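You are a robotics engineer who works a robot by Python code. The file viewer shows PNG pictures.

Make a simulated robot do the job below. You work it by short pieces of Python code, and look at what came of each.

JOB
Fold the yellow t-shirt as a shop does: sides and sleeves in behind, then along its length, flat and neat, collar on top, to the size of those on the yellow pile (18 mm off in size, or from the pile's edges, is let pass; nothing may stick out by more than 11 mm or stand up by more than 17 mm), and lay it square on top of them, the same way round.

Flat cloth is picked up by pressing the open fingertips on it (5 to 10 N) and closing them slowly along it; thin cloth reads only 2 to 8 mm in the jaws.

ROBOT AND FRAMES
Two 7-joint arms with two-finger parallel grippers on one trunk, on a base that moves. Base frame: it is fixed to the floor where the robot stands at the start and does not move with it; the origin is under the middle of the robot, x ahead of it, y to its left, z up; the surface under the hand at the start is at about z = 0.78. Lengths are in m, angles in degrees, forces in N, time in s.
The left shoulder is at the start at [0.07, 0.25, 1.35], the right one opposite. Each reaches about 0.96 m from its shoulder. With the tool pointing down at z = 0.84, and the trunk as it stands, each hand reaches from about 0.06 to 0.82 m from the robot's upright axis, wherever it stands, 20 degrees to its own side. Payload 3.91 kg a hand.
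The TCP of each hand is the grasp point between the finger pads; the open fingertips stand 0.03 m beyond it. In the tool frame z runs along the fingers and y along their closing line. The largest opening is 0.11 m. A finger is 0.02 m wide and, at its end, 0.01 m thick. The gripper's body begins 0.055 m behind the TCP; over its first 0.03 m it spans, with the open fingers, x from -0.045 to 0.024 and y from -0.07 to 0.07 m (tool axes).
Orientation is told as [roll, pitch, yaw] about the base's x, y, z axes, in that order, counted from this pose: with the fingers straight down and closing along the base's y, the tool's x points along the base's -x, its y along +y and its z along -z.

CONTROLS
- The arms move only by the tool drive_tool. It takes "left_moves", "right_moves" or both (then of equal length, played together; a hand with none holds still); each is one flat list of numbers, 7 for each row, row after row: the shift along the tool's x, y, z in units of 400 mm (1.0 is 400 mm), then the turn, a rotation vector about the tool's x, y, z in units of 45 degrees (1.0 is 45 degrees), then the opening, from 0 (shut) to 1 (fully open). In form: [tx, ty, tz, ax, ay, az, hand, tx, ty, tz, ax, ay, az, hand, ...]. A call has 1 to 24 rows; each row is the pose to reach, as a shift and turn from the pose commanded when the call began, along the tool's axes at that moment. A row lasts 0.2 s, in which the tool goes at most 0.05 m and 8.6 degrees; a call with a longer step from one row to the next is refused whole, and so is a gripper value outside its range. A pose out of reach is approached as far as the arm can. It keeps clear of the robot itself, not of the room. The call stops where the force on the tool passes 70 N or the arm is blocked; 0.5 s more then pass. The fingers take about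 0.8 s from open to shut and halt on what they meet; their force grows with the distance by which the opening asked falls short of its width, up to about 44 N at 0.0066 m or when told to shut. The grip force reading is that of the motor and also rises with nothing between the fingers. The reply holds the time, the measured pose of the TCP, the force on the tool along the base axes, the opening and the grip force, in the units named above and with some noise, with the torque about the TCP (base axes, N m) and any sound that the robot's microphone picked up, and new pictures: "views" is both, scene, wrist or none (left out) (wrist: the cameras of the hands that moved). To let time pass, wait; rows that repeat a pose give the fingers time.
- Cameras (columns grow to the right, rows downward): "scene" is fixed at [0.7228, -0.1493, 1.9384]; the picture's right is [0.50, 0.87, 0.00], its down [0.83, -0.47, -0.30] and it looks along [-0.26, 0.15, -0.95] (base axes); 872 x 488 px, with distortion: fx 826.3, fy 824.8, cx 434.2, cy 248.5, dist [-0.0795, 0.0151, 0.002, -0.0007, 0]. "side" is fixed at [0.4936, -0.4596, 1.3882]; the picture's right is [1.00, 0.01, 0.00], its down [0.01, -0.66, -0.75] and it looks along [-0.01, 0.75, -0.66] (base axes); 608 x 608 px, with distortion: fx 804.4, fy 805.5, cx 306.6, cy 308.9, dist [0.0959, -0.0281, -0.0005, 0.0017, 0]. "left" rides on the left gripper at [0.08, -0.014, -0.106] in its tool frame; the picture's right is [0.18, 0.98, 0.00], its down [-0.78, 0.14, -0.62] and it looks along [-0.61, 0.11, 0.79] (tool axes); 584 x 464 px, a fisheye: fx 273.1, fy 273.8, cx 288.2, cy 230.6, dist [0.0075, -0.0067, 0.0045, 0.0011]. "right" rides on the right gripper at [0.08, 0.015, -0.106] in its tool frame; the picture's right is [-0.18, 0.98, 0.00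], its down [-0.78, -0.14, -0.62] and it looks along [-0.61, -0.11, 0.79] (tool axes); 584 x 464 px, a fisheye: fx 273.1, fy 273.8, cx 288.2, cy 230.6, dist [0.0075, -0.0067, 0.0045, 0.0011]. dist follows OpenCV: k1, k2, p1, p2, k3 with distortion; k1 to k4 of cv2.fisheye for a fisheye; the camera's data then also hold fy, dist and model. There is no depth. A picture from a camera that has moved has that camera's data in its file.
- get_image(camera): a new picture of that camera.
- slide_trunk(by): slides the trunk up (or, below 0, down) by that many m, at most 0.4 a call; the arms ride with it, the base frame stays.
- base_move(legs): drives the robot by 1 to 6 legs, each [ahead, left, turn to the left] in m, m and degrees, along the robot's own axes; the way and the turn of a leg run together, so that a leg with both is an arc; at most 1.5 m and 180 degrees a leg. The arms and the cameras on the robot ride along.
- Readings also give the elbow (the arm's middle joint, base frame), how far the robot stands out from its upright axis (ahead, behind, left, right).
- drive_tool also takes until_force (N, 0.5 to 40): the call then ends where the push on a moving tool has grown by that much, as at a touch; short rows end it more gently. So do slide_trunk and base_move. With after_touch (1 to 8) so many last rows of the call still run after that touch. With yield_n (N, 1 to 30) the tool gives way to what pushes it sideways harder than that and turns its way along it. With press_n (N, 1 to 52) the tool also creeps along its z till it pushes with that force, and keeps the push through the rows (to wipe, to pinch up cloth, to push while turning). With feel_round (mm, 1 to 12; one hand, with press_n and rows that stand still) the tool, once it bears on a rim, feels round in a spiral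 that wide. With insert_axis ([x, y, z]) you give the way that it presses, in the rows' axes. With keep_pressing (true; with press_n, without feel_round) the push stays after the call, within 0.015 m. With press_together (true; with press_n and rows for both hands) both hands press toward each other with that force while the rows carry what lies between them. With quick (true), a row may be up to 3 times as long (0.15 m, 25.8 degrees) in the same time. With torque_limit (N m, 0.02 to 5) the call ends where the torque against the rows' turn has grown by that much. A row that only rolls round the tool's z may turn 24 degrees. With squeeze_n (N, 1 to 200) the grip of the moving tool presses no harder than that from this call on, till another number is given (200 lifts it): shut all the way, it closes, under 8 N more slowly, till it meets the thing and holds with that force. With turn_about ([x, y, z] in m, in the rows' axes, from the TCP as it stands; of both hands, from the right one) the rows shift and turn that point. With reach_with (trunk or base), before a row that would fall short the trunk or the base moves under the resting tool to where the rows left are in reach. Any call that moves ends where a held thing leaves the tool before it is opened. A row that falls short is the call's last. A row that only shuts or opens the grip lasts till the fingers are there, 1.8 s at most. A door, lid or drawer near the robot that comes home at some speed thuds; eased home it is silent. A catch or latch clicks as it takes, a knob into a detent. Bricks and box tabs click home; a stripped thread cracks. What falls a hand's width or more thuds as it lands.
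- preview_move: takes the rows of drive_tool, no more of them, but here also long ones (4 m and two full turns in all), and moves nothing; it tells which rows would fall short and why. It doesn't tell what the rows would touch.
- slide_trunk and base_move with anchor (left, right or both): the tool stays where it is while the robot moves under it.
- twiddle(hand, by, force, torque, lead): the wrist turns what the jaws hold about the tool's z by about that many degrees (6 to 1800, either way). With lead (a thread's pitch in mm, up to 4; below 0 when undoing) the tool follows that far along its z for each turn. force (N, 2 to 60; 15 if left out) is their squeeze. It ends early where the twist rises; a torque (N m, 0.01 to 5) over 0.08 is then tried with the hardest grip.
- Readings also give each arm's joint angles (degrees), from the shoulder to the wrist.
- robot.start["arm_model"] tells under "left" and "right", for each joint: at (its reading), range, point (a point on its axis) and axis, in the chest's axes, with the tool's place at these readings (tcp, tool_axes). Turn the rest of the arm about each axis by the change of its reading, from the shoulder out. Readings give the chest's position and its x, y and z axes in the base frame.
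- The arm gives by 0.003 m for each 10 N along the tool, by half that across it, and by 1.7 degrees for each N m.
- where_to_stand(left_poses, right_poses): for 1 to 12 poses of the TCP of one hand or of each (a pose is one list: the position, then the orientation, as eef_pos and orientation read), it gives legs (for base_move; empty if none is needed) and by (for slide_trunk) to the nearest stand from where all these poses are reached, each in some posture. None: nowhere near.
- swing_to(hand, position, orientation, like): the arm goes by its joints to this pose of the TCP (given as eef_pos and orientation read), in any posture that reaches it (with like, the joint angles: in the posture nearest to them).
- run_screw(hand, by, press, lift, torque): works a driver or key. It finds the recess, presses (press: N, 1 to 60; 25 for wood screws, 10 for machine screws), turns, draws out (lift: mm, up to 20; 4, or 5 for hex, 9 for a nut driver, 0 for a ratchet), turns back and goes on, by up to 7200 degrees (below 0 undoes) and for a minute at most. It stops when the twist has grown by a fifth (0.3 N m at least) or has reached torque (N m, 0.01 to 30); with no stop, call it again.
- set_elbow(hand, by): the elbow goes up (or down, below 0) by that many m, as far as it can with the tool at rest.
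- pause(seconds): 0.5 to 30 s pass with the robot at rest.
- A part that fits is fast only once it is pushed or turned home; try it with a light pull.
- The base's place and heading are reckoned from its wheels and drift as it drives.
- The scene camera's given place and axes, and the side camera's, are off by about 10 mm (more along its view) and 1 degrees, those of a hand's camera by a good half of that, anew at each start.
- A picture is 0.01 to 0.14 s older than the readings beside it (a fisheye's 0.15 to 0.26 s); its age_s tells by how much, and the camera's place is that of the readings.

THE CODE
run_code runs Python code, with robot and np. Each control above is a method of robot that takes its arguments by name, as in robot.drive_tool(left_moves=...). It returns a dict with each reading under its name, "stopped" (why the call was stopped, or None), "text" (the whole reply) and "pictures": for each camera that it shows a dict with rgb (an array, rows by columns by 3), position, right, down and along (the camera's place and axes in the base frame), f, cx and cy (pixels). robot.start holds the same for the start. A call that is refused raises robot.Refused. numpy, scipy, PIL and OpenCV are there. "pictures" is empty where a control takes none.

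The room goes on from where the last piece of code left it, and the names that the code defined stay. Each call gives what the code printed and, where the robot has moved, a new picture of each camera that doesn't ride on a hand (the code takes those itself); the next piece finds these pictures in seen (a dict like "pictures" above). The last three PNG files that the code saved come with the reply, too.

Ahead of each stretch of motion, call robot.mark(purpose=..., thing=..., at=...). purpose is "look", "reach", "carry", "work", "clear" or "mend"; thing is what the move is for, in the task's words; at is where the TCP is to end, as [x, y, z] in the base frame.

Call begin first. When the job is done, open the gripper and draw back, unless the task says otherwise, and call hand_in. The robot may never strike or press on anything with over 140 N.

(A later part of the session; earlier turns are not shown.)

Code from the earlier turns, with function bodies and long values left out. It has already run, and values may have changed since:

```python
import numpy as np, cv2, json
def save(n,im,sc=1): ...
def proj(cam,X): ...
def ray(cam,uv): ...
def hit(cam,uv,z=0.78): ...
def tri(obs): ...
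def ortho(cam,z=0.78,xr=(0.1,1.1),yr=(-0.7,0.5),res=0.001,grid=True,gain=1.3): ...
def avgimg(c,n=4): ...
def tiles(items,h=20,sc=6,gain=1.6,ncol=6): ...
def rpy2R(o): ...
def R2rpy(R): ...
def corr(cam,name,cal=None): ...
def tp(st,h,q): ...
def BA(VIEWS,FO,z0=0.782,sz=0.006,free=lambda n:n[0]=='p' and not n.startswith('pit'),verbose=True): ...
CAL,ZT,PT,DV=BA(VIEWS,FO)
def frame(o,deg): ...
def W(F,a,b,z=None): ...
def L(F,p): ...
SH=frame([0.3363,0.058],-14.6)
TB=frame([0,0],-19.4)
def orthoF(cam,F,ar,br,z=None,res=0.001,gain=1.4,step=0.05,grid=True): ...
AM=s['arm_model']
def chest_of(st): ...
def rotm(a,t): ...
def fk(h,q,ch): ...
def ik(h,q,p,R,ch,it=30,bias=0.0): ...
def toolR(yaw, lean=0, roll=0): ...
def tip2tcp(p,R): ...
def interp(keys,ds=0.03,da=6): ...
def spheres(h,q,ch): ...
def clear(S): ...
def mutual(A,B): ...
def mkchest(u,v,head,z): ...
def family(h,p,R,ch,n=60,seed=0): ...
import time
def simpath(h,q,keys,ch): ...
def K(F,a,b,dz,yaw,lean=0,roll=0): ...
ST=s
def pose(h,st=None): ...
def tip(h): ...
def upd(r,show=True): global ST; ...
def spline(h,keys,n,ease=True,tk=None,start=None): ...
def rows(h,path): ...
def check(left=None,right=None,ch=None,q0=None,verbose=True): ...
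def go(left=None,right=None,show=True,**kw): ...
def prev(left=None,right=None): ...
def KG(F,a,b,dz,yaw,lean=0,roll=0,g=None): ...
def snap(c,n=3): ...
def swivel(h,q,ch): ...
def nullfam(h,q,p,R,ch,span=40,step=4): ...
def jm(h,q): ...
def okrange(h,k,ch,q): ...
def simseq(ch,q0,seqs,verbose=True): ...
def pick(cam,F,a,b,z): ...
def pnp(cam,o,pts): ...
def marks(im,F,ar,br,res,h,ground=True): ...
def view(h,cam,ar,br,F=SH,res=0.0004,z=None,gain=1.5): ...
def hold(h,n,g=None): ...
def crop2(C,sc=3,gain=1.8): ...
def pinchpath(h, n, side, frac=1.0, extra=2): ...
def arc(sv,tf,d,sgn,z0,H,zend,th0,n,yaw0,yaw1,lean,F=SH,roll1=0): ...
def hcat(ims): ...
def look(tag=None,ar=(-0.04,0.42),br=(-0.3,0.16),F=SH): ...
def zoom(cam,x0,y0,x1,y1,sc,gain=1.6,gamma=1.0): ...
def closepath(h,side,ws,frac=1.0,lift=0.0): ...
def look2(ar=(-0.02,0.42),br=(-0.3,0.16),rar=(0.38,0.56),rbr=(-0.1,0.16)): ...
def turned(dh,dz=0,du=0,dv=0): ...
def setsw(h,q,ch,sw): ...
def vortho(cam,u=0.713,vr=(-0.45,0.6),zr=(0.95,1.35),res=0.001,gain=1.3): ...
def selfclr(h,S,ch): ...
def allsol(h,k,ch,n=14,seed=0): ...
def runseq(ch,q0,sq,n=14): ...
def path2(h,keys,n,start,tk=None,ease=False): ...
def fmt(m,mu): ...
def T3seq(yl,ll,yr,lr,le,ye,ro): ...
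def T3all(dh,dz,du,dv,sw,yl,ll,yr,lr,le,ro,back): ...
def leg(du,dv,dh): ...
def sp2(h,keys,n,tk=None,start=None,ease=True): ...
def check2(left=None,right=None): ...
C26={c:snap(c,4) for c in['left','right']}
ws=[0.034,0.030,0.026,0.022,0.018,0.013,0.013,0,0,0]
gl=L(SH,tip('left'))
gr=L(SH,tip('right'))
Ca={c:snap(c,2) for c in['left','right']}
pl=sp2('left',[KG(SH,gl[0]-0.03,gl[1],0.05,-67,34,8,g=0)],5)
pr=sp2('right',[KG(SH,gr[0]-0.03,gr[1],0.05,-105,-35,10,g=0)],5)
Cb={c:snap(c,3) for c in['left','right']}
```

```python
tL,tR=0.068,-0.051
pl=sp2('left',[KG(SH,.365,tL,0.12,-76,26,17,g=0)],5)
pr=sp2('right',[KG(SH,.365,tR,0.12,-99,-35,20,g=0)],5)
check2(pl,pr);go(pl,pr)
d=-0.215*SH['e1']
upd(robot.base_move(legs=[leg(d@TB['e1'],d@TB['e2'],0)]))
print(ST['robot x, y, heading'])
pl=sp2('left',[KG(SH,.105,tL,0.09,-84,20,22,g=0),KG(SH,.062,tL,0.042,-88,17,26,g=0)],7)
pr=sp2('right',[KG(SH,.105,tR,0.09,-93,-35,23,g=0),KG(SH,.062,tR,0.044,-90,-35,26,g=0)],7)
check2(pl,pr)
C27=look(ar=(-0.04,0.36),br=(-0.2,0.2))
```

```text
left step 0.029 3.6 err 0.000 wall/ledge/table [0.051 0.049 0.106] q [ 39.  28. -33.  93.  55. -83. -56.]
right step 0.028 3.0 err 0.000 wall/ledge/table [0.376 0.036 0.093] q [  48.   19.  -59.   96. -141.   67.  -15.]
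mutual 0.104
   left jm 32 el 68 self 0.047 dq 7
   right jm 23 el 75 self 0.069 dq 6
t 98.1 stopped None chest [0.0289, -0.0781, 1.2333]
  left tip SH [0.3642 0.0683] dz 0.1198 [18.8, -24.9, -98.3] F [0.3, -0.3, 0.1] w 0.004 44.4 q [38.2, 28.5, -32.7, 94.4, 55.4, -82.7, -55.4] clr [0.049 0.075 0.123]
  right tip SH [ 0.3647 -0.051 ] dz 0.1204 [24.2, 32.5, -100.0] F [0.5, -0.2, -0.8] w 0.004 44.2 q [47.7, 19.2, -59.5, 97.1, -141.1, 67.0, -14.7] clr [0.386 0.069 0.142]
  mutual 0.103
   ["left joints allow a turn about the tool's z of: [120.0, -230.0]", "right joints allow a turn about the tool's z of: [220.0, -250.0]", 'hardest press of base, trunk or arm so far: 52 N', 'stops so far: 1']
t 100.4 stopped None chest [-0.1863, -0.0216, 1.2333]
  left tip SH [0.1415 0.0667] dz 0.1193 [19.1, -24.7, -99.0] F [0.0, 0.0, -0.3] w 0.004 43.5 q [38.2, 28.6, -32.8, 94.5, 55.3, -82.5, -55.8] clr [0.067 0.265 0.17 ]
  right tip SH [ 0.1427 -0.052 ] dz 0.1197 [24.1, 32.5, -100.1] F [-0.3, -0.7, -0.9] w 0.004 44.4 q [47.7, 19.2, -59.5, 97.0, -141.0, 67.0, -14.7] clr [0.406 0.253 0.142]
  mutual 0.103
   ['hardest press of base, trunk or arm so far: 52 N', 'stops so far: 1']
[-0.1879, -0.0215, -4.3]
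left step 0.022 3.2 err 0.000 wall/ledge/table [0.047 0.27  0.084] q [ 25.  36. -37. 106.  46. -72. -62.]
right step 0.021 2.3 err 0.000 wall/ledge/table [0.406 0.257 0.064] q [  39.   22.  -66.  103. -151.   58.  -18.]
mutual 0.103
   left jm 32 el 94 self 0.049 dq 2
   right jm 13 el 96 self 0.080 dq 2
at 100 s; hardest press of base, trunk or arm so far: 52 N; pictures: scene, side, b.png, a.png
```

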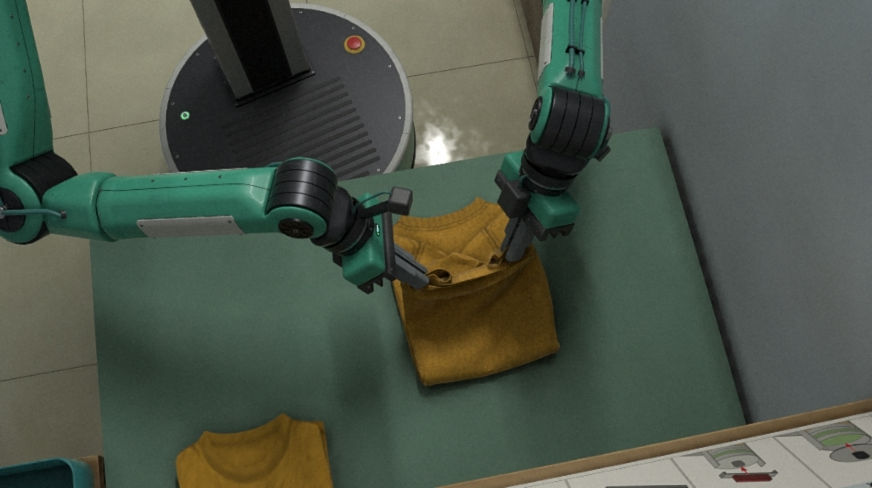

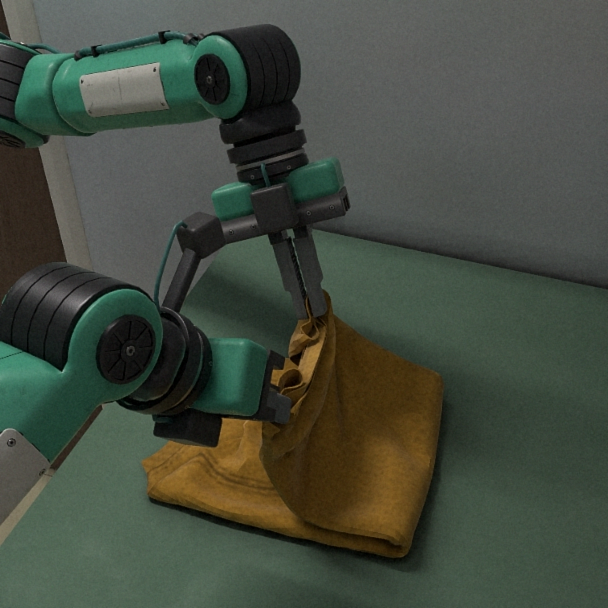

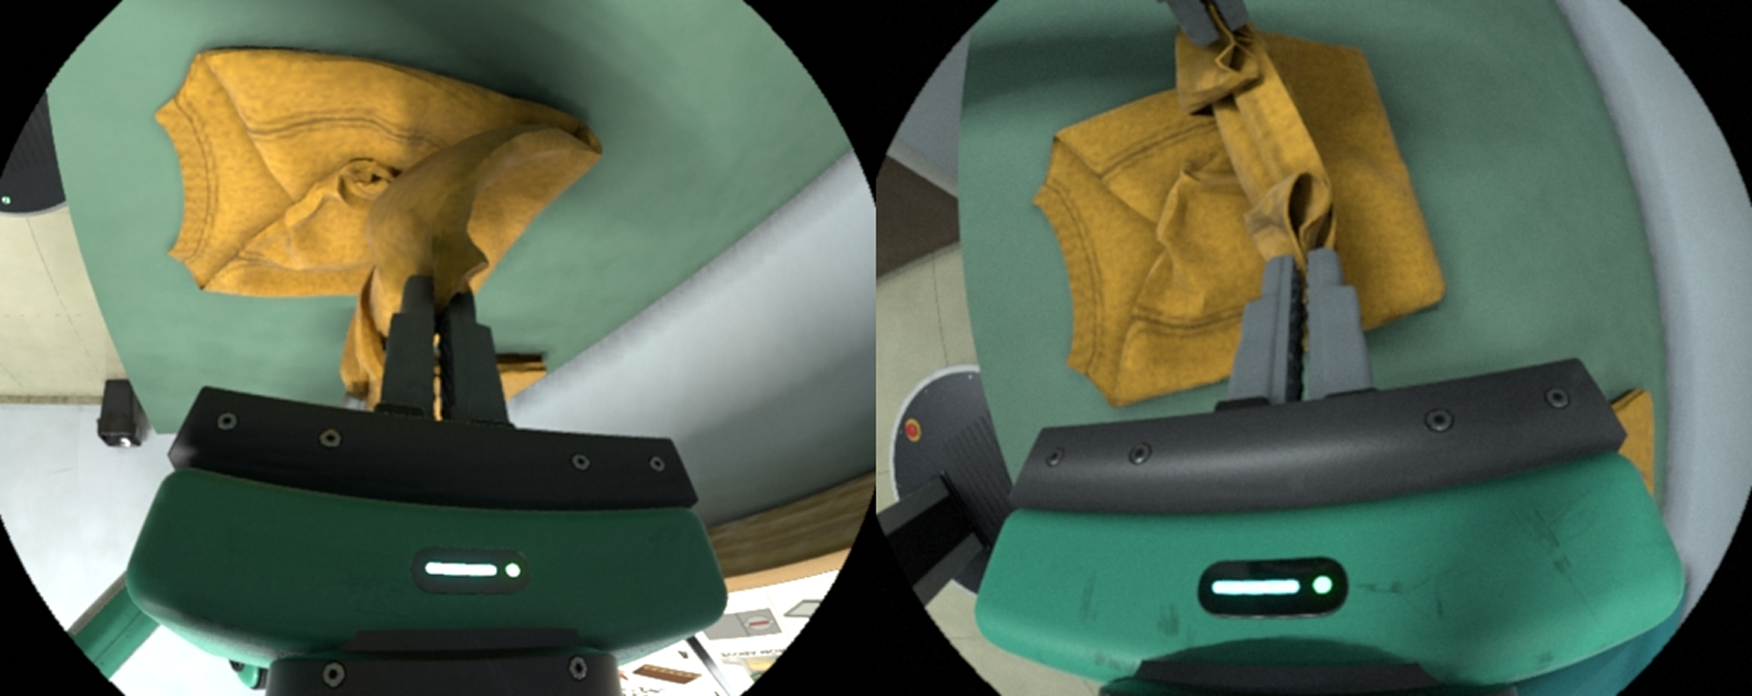

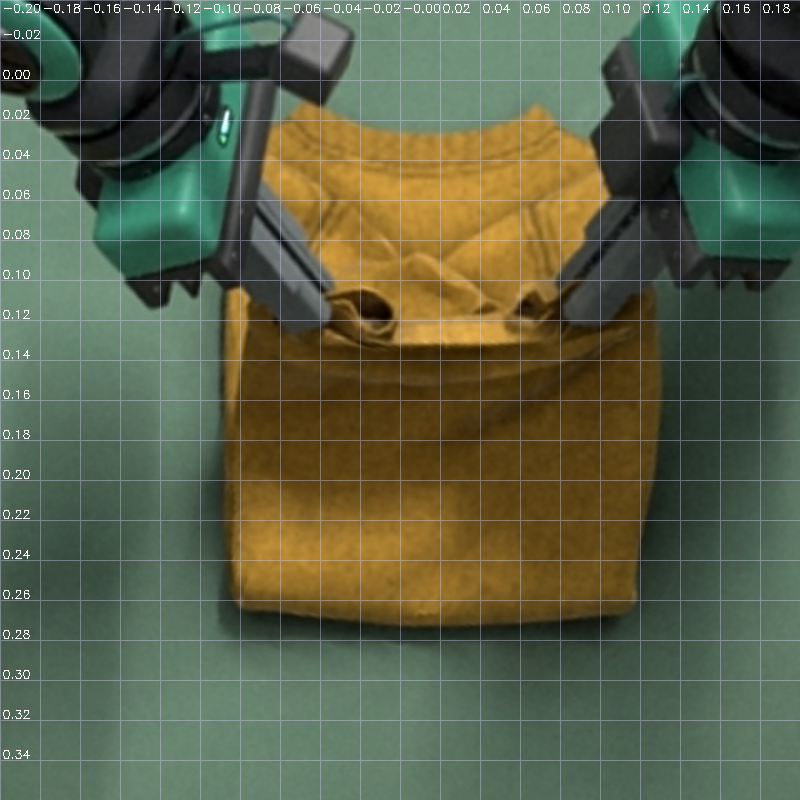

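```python
pl=sp2('left',[KG(SH,.10,tL,0.085,-84,20,22,g=0),KG(SH,.066,tL,0.042,-88,17,28,g=0)],7)
pr=sp2('right',[KG(SH,.10,tR,0.085,-93,-35,23,g=0),KG(SH,.066,tR,0.044,-90,-35,27,g=0)],7)
check2(pl,pr);go(pl,pr)
C28=look(ar=(-0.04,0.36),br=(-0.2,0.2))
sd=snap('side',4);save('c.png',zoom(sd,110,300,480,608,3,1.7,0.8))
```

```text
left step 0.020 3.2 err 0.000 wall/ledge/table [0.048 0.272 0.081] q [ 24.  36. -37. 106.  44. -70. -63.]
right step 0.020 2.3 err 0.000 wall/ledge/table [0.406 0.26  0.063] q [  39.   22.  -66.  102. -152.   57.  -18.]
mutual 0.102
   left jm 33 el 95 self 0.049 dq 2
   right jm 12 el 97 self 0.080 dq 2
t 102.2 stopped None chest [-0.1873, -0.0216, 1.2332]
  left tip SH [0.0656 0.0677] dz 0.0419 [29.2, -15.0, -110.8] F [0.2, 0.1, 0.3] w 0.004 44.0 q [24.2, 36.4, -37.0, 106.9, 44.3, -69.8, -62.1] clr [0.046 0.374 0.083]
  right tip SH [ 0.0651 -0.0507] dz 0.0439 [31.9, 30.9, -87.2] F [0.6, -0.5, -0.5] w 0.0037 44.0 q [38.3, 22.4, -66.0, 103.0, -152.3, 57.7, -17.7] clr [0.42  0.355 0.065]
  mutual 0.102
   ["left joints allow a turn about the tool's z of: [190.0, -180.0]", "right joints allow a turn about the tool's z of: [230.0, -220.0]", 'hardest press of base, trunk or arm so far: 52 N', 'stops so far: 1']
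at 104 s; hardest press of base, trunk or arm so far: 52 N; pictures: scene, side, b.png, a.png, c.png
```

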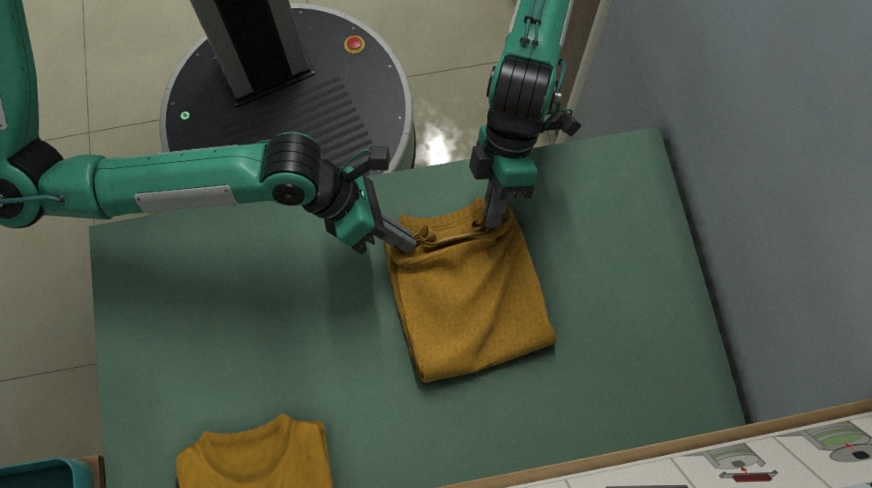

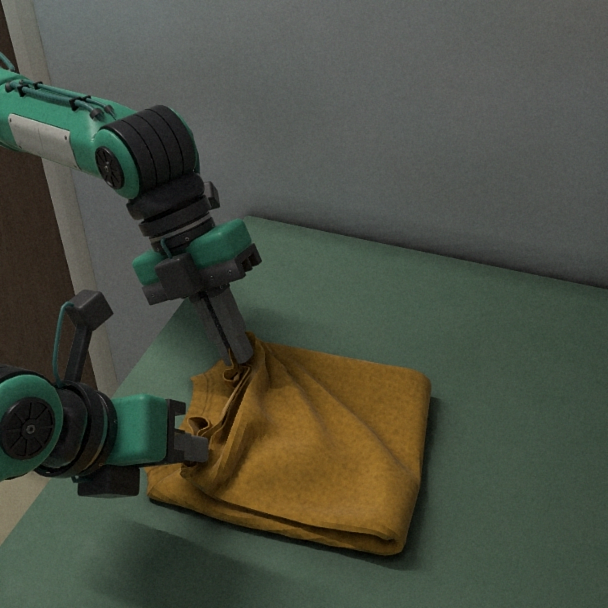

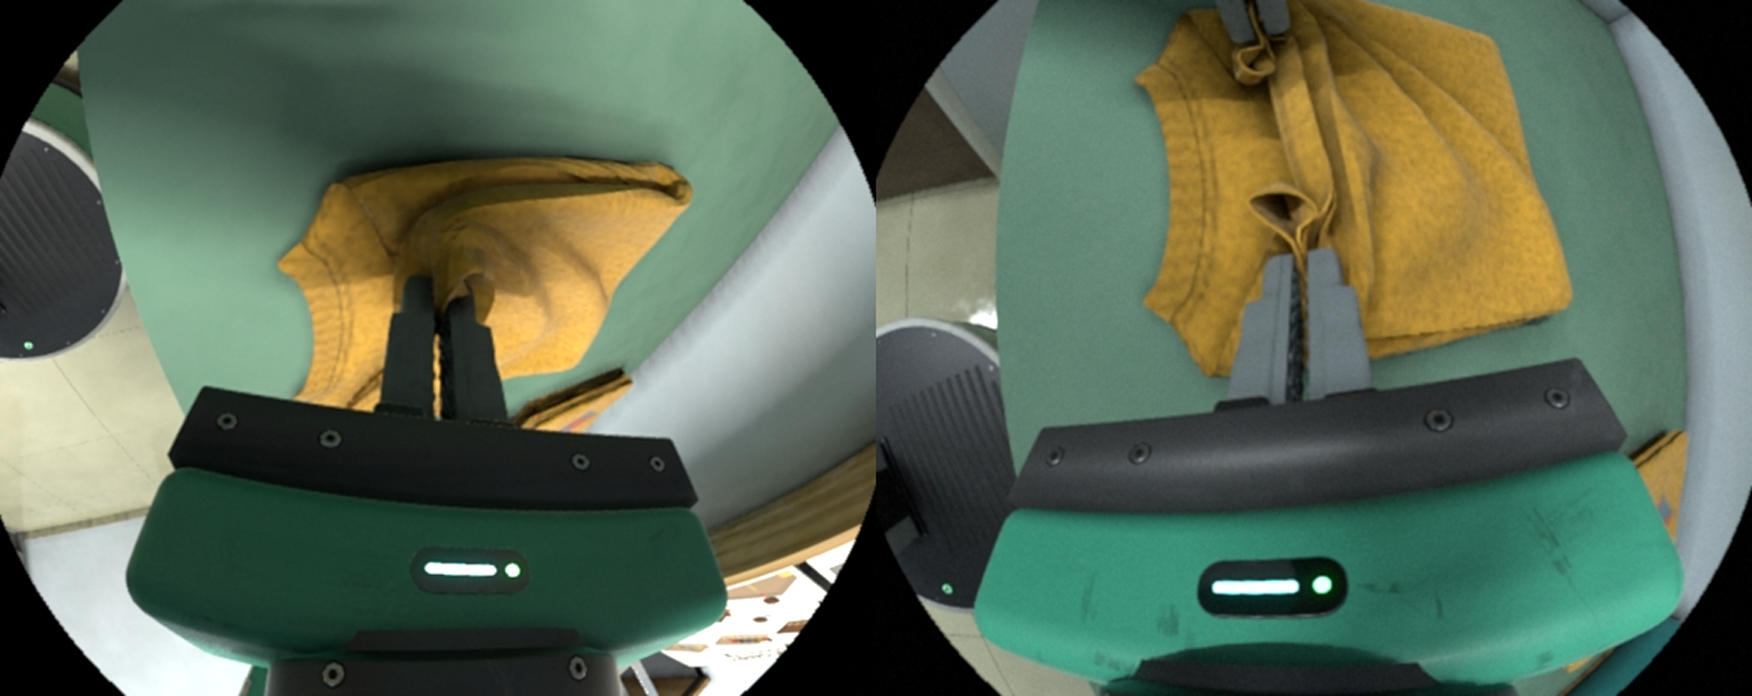

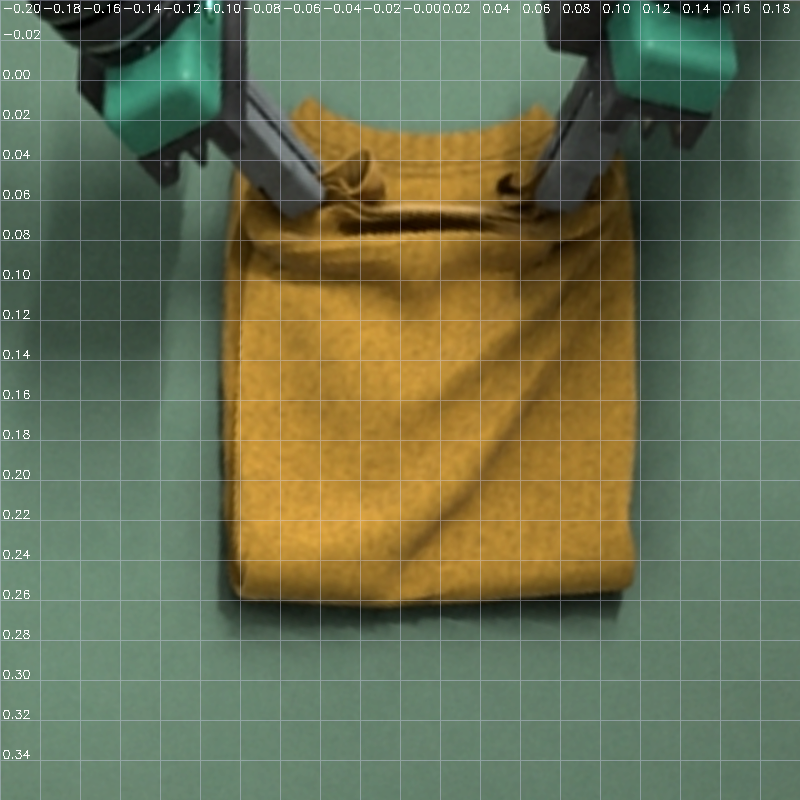

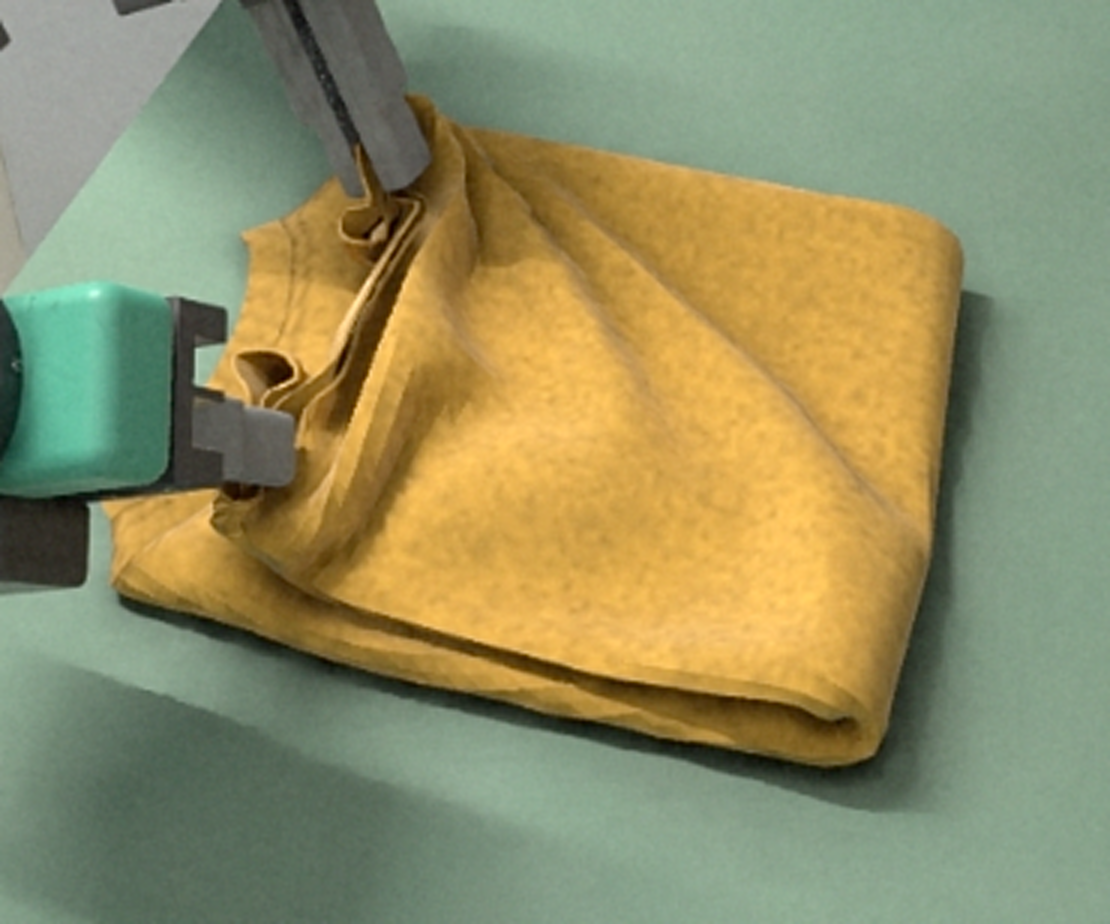

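```python
pl=sp2('left',[KG(SH,.062,tL+0.001,0.032,-88,17,38,g=0)],3)
pr=sp2('right',[KG(SH,.060,tR-0.001,0.034,-90,-35,33,g=0)],3)
pl+=[KG(SH,.057,tL+0.001,0.034,-88,17,38,g=0.016),KG(SH,.052,tL+0.001,0.037,-88,17,38,g=0.024)]
pr+=[KG(SH,.055,tR-0.001,0.036,-90,-35,33,g=0.016),KG(SH,.050,tR-0.001,0.039,-90,-35,33,g=0.024)]
pl+=sp2('left',[KG(SH,.03,tL+0.004,0.06,-88,17,36),KG(SH,.015,tL,0.10,-85,15,32,g=0.04)],6,start=pl[-1])
pr+=sp2('right',[KG(SH,.03,tR-0.01,0.06,-90,-35,31),KG(SH,.03,tR-0.05,0.11,-90,-30,22,g=0.04)],6,start=pr[-1])
check2(pl,pr)
```

```text
left step 0.016 4.1 err 0.000 wall/ledge/table [0.029 0.38  0.056] q [ 20.  41. -34. 122.  39. -75. -52.]
right step 0.026 4.3 err 0.000 wall/ledge/table [0.42  0.348 0.046] q [  41.   27.  -62.  116. -144.   74.  -14.]
mutual 0.102
   left jm 22 el 106 self 0.054 dq 4
   right jm 2 el 102 self 0.082 dq 5
at 104 s; hardest press of base, trunk or arm so far: 52 N; pictures: none, as the robot has not moved
```

```python
pl=sp2('left',[KG(SH,.062,tL+0.001,0.032,-88,14,37,g=0)],3)
pr=sp2('right',[KG(SH,.060,tR-0.001,0.034,-90,-35,28,g=0)],3)
pl+=[KG(SH,.057,tL+0.001,0.034,-88,14,37,g=0.016),KG(SH,.052,tL+0.001,0.037,-88,14,37,g=0.024)]
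pr+=[KG(SH,.055,tR-0.001,0.036,-90,-35,27,g=0.016),KG(SH,.050,tR-0.001,0.039,-90,-35,27,g=0.024)]
pl+=sp2('left',[KG(SH,.035,tL,0.06,-88,12,35),KG(SH,.035,tL-0.02,0.10,-85,8,32,g=0.04)],6,start=pl[-1])
pr+=sp2('right',[KG(SH,.033,tR-0.01,0.06,-90,-35,23),KG(SH,.035,tR-0.06,0.11,-90,-30,14,g=0.04)],6,start=pr[-1])
check2(pl,pr)
robot.mark(purpose='clear',thing='let go of the hem',at=list(map(float,pl[-1][0])))
go(pl,pr)
C29=look(ar=(-0.04,0.36),br=(-0.2,0.2))
sd=snap('side',4);save('c.png',zoom(sd,110,300,480,608,3,1.7,0.8))
```

```text
left step 0.018 3.9 err 0.000 wall/ledge/table [0.042 0.379 0.058] q [ 24.  34. -38. 120.  29. -84. -49.]
right step 0.029 4.3 err 0.000 wall/ledge/table [0.419 0.33  0.052] q [  43.   28.  -61.  113. -133.   74.  -15.]
mutual 0.096
   left jm 24 el 107 self 0.039 dq 5
   right jm 10 el 102 self 0.082 dq 5
t 107.4 stopped None chest [-0.1875, -0.0219, 1.2333]
  left tip SH [0.0354 0.0482] dz 0.1004 [32.1, -6.6, -103.8] F [0.1, 0.0, -0.1] w 0.0398 0.1 q [24.2, 33.9, -38.0, 120.4, 28.5, -84.6, -48.6] clr [0.059 0.388 0.137]
  right tip SH [ 0.0363 -0.1106] dz 0.1093 [16.2, 28.8, -96.3] F [0.3, 0.0, -0.3] w 0.0396 0.1 q [43.4, 28.4, -60.9, 113.5, -133.6, 74.4, -14.9] clr [0.464 0.331 0.148]
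  mutual 0.108
   ["left joints allow a turn about the tool's z of: [200.0, -140.0]", "right joints allow a turn about the tool's z of: [230.0, -240.0]", 'hardest press of base, trunk or arm so far: 52 N', 'stops so far: 1']
at 107 s; hardest press of base, trunk or arm so far: 52 N; pictures: scene, side, b.png, a.png, c.png
```

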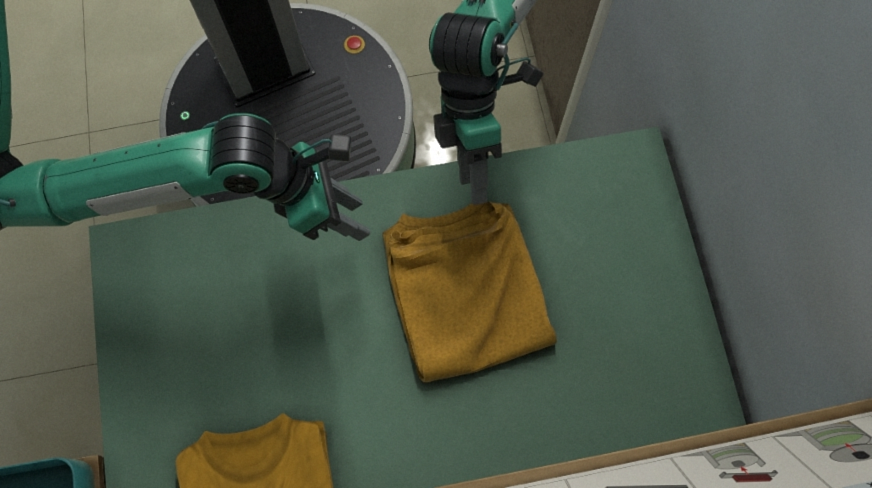

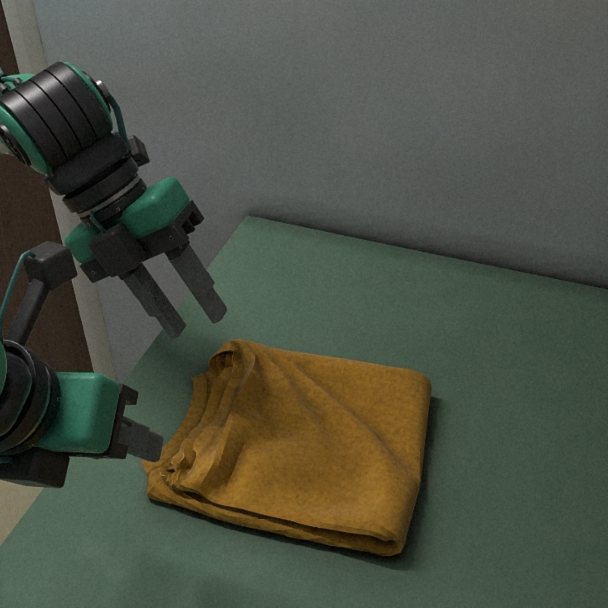

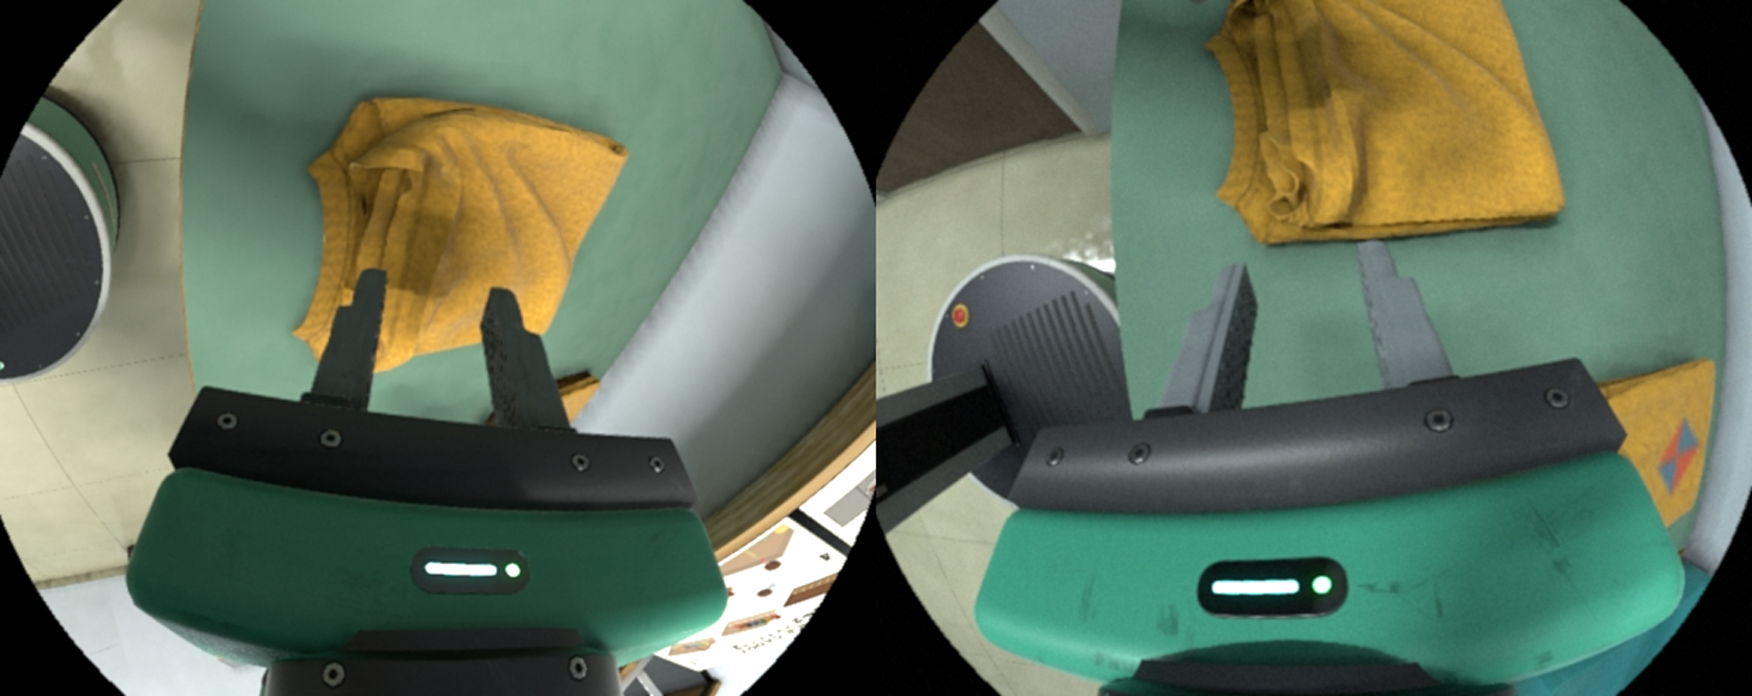

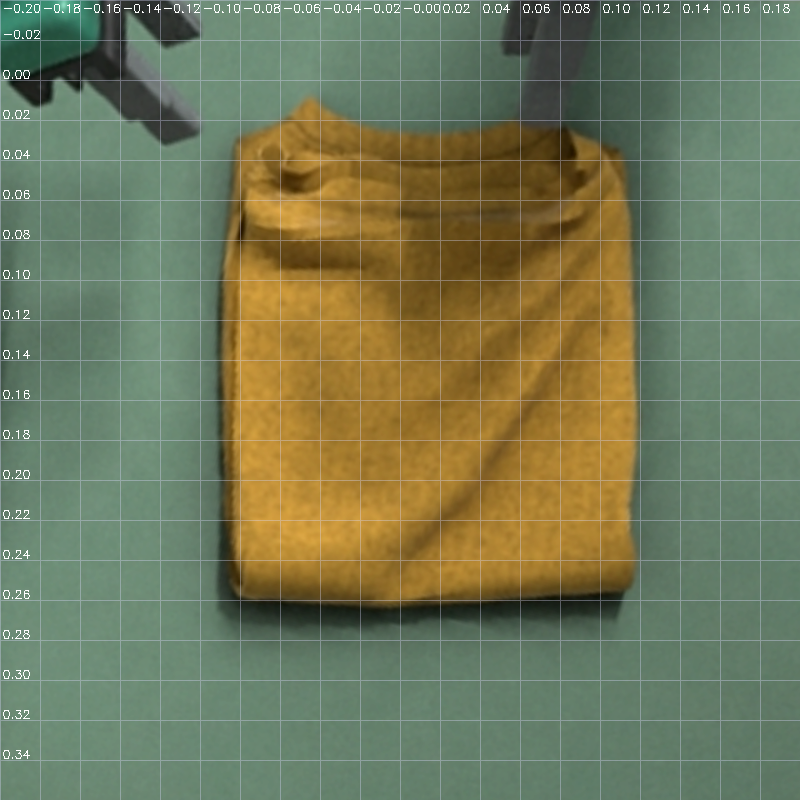

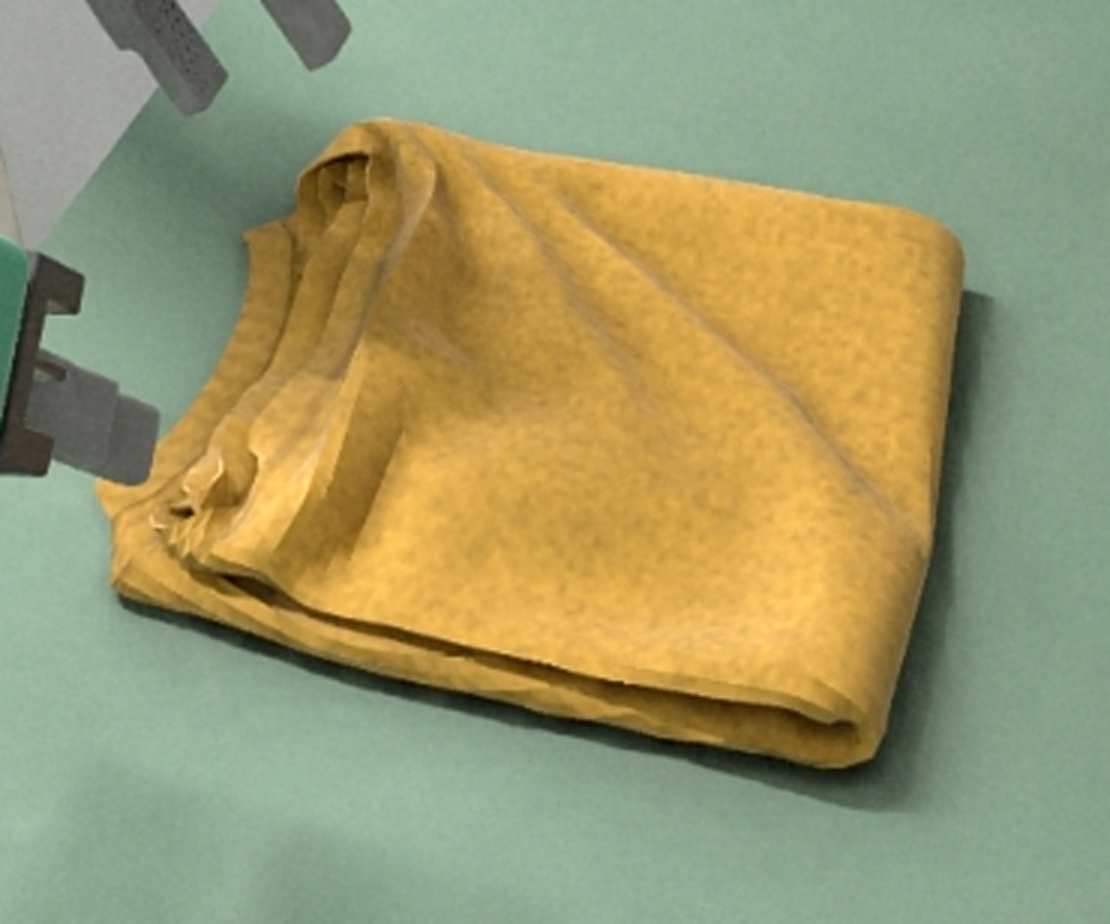

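```python
import inspect, time
C={c:snap(c) for c in ['scene','side']}
save('a.png',C['scene']['rgb'],1.6)
save('b.png',C['side']['rgb'],1.6)
save('c.png',orthoF(C['scene'],TB,(0.2,0.92),(-0.4,0.56),res=0.0009,z=ZT+0.01,step=0.05))
print(AM['left']['range'],AM['right']['range'])
```

```text
[[-66.0, 170.0], [-23.0, 147.0], [-147.0, 147.0], [2.0, 144.0], [-164.0, 164.0], [-115.0, 115.0], [-172.0, 172.0]] [[-66.0, 170.0], [-23.0, 147.0], [-147.0, 147.0], [2.0, 144.0], [-164.0, 164.0], [-115.0, 115.0], [-172.0, 172.0]]
at 107 s; hardest press of base, trunk or arm so far: 52 N; pictures: a.png, b.png, c.png
```

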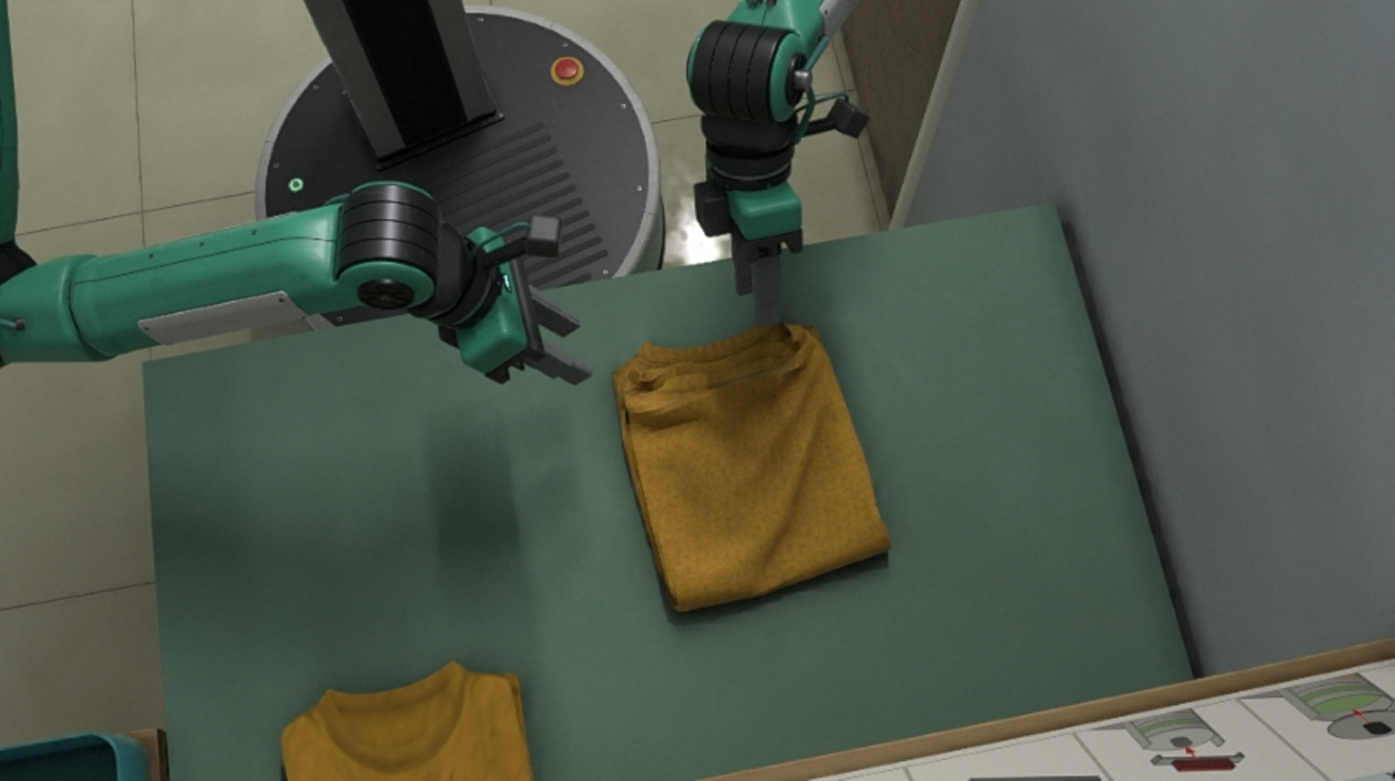

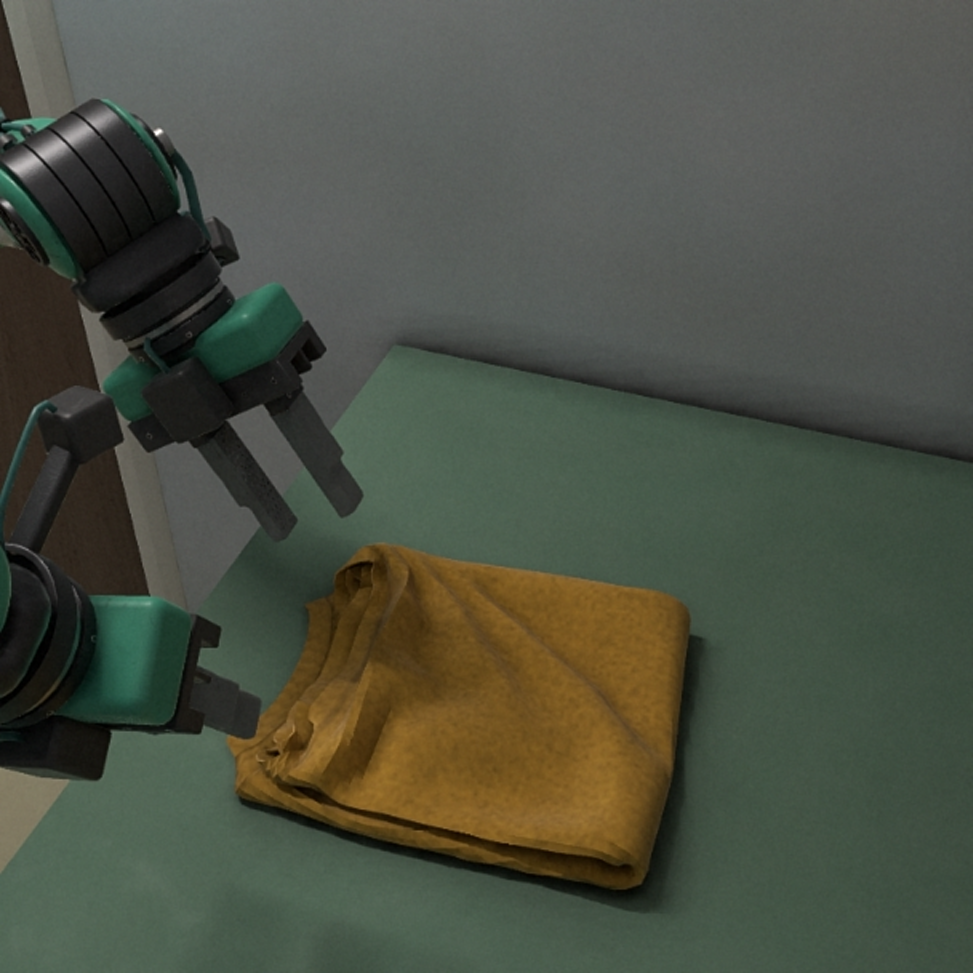

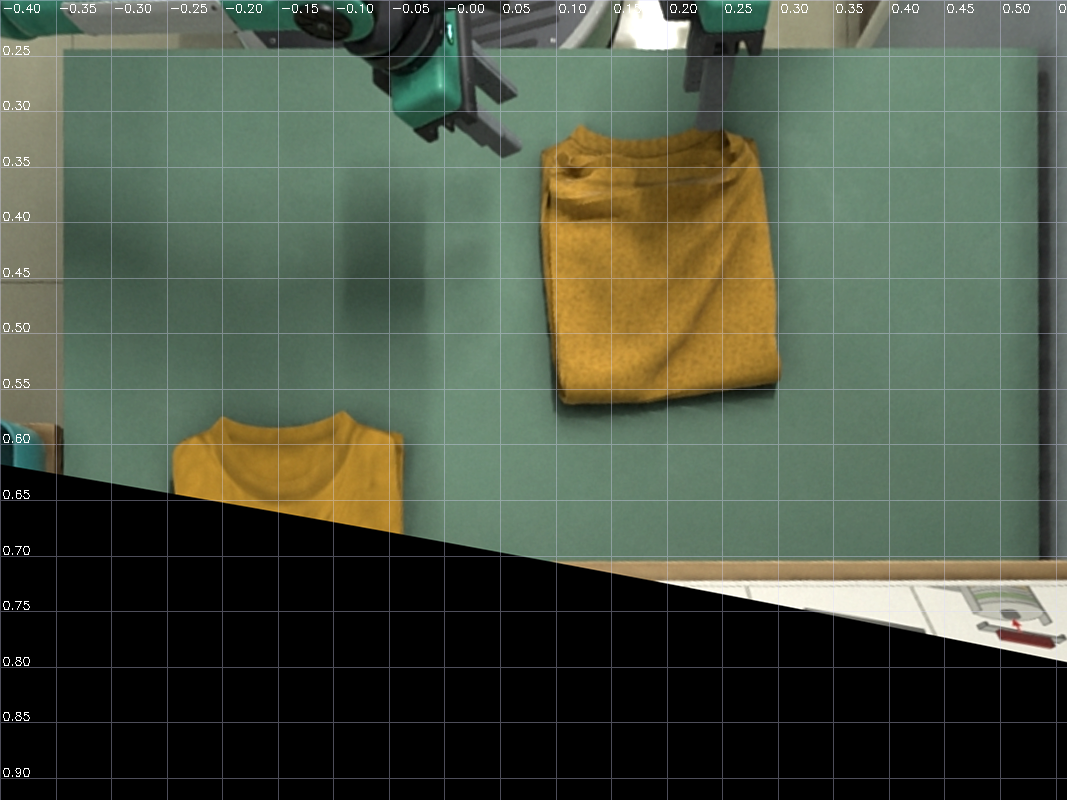

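```python
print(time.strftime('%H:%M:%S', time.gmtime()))
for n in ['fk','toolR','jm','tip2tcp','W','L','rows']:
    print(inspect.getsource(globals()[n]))
print({k:np.round(v,3).tolist() for k,v in AM['left'].items()})
import os;print(os.cpu_count())
c0=corr(robot.start['pictures']['scene'],'scene')
save('a.png',orthoF(c0,SH,(-0.04,0.56),(-0.36,0.36),res=0.0007,z=ZT+0.004,step=0.02))
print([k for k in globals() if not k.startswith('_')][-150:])
```

```text
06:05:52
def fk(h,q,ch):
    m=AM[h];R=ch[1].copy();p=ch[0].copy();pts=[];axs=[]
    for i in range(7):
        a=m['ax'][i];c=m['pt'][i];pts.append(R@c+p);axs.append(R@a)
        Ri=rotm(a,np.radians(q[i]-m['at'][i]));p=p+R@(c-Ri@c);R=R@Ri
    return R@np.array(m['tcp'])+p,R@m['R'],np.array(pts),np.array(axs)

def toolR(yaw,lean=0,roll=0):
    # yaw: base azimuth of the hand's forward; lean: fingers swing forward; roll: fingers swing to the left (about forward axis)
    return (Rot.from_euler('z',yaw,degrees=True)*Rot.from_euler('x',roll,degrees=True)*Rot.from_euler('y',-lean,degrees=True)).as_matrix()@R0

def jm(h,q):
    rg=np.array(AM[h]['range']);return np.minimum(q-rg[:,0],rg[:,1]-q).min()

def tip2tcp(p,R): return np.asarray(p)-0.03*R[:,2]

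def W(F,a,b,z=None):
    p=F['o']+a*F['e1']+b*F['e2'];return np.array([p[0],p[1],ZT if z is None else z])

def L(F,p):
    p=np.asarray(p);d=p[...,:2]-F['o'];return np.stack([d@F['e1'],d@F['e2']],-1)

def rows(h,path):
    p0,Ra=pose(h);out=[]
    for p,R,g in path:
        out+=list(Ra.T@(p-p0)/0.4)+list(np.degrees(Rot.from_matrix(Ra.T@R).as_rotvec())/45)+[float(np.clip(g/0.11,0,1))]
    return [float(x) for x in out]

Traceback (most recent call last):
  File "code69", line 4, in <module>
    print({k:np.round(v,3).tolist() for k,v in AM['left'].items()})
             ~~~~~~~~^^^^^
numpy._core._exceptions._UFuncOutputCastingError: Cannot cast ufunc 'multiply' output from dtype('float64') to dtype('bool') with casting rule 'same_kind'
at 107 s; hardest press of base, trunk or arm so far: 52 N; pictures: none, as the robot has not moved
```

```python
for h in AM:
    print(h,{k:np.round(np.array(AM[h][k],float),3).tolist() for k in ['ax','pt','at','tcp','R']})
import os;print(os.cpu_count())
c0=corr(robot.start['pictures']['scene'],'scene')
save('a.png',orthoF(c0,SH,(-0.04,0.56),(-0.36,0.36),res=0.0007,z=ZT+0.004,step=0.02))
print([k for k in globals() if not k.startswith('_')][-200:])
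for h in('left','right'):
    x,R,pts,axs=fk(h,ST[h+'_joint angles'],chest_of(ST));print(h,np.round((pts-x)@R,3)[4:],np.round(x-pose(h)[0],4))
```

```text
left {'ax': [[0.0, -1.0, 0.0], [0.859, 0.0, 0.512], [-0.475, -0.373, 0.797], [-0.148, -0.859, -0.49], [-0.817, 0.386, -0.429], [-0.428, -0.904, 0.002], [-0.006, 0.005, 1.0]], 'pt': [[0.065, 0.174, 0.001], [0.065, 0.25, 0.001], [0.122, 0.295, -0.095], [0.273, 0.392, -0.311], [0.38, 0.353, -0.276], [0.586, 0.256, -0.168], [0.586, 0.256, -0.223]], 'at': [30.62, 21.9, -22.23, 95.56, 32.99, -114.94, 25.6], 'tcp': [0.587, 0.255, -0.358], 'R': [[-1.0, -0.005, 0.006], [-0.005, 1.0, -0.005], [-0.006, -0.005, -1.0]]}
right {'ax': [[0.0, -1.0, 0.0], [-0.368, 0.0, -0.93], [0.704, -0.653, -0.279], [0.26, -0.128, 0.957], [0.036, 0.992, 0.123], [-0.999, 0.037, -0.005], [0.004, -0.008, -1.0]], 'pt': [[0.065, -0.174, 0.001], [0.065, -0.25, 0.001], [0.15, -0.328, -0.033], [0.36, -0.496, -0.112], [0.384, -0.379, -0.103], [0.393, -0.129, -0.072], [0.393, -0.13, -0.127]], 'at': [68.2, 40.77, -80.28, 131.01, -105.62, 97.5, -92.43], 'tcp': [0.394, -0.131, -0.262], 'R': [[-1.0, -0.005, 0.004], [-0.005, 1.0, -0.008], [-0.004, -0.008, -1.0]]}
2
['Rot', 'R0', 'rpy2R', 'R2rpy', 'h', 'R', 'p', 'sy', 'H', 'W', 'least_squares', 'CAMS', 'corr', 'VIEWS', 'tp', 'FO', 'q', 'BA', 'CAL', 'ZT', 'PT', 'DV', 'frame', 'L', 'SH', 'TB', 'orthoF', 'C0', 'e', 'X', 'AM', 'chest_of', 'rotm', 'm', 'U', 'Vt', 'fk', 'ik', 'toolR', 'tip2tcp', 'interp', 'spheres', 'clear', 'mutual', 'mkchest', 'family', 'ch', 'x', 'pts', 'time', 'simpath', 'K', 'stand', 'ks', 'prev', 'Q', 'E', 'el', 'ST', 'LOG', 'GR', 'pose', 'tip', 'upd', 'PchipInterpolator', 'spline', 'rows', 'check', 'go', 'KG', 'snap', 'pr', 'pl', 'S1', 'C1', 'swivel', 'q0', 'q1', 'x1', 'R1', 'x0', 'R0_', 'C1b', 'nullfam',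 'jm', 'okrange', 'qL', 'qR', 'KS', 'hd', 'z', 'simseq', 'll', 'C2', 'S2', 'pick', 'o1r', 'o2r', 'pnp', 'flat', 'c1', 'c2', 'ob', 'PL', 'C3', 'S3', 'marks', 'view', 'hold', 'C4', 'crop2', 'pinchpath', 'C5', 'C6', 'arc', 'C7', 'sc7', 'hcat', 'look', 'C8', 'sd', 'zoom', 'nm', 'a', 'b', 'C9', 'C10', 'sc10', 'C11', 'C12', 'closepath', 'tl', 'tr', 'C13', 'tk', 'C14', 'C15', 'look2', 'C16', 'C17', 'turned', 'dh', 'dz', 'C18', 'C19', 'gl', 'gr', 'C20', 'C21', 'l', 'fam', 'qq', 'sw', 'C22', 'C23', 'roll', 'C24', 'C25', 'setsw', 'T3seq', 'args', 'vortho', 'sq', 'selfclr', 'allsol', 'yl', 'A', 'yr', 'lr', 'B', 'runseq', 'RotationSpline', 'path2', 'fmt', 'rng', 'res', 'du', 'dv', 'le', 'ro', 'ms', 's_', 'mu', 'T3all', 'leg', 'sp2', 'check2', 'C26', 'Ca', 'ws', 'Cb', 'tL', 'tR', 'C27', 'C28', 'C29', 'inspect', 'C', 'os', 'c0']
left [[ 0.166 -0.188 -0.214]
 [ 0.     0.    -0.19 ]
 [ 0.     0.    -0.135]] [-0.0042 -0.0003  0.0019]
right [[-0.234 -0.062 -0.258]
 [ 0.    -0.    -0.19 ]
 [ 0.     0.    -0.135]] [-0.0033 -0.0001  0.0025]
at 107 s; hardest press of base, trunk or arm so far: 52 N; pictures: a.png
```

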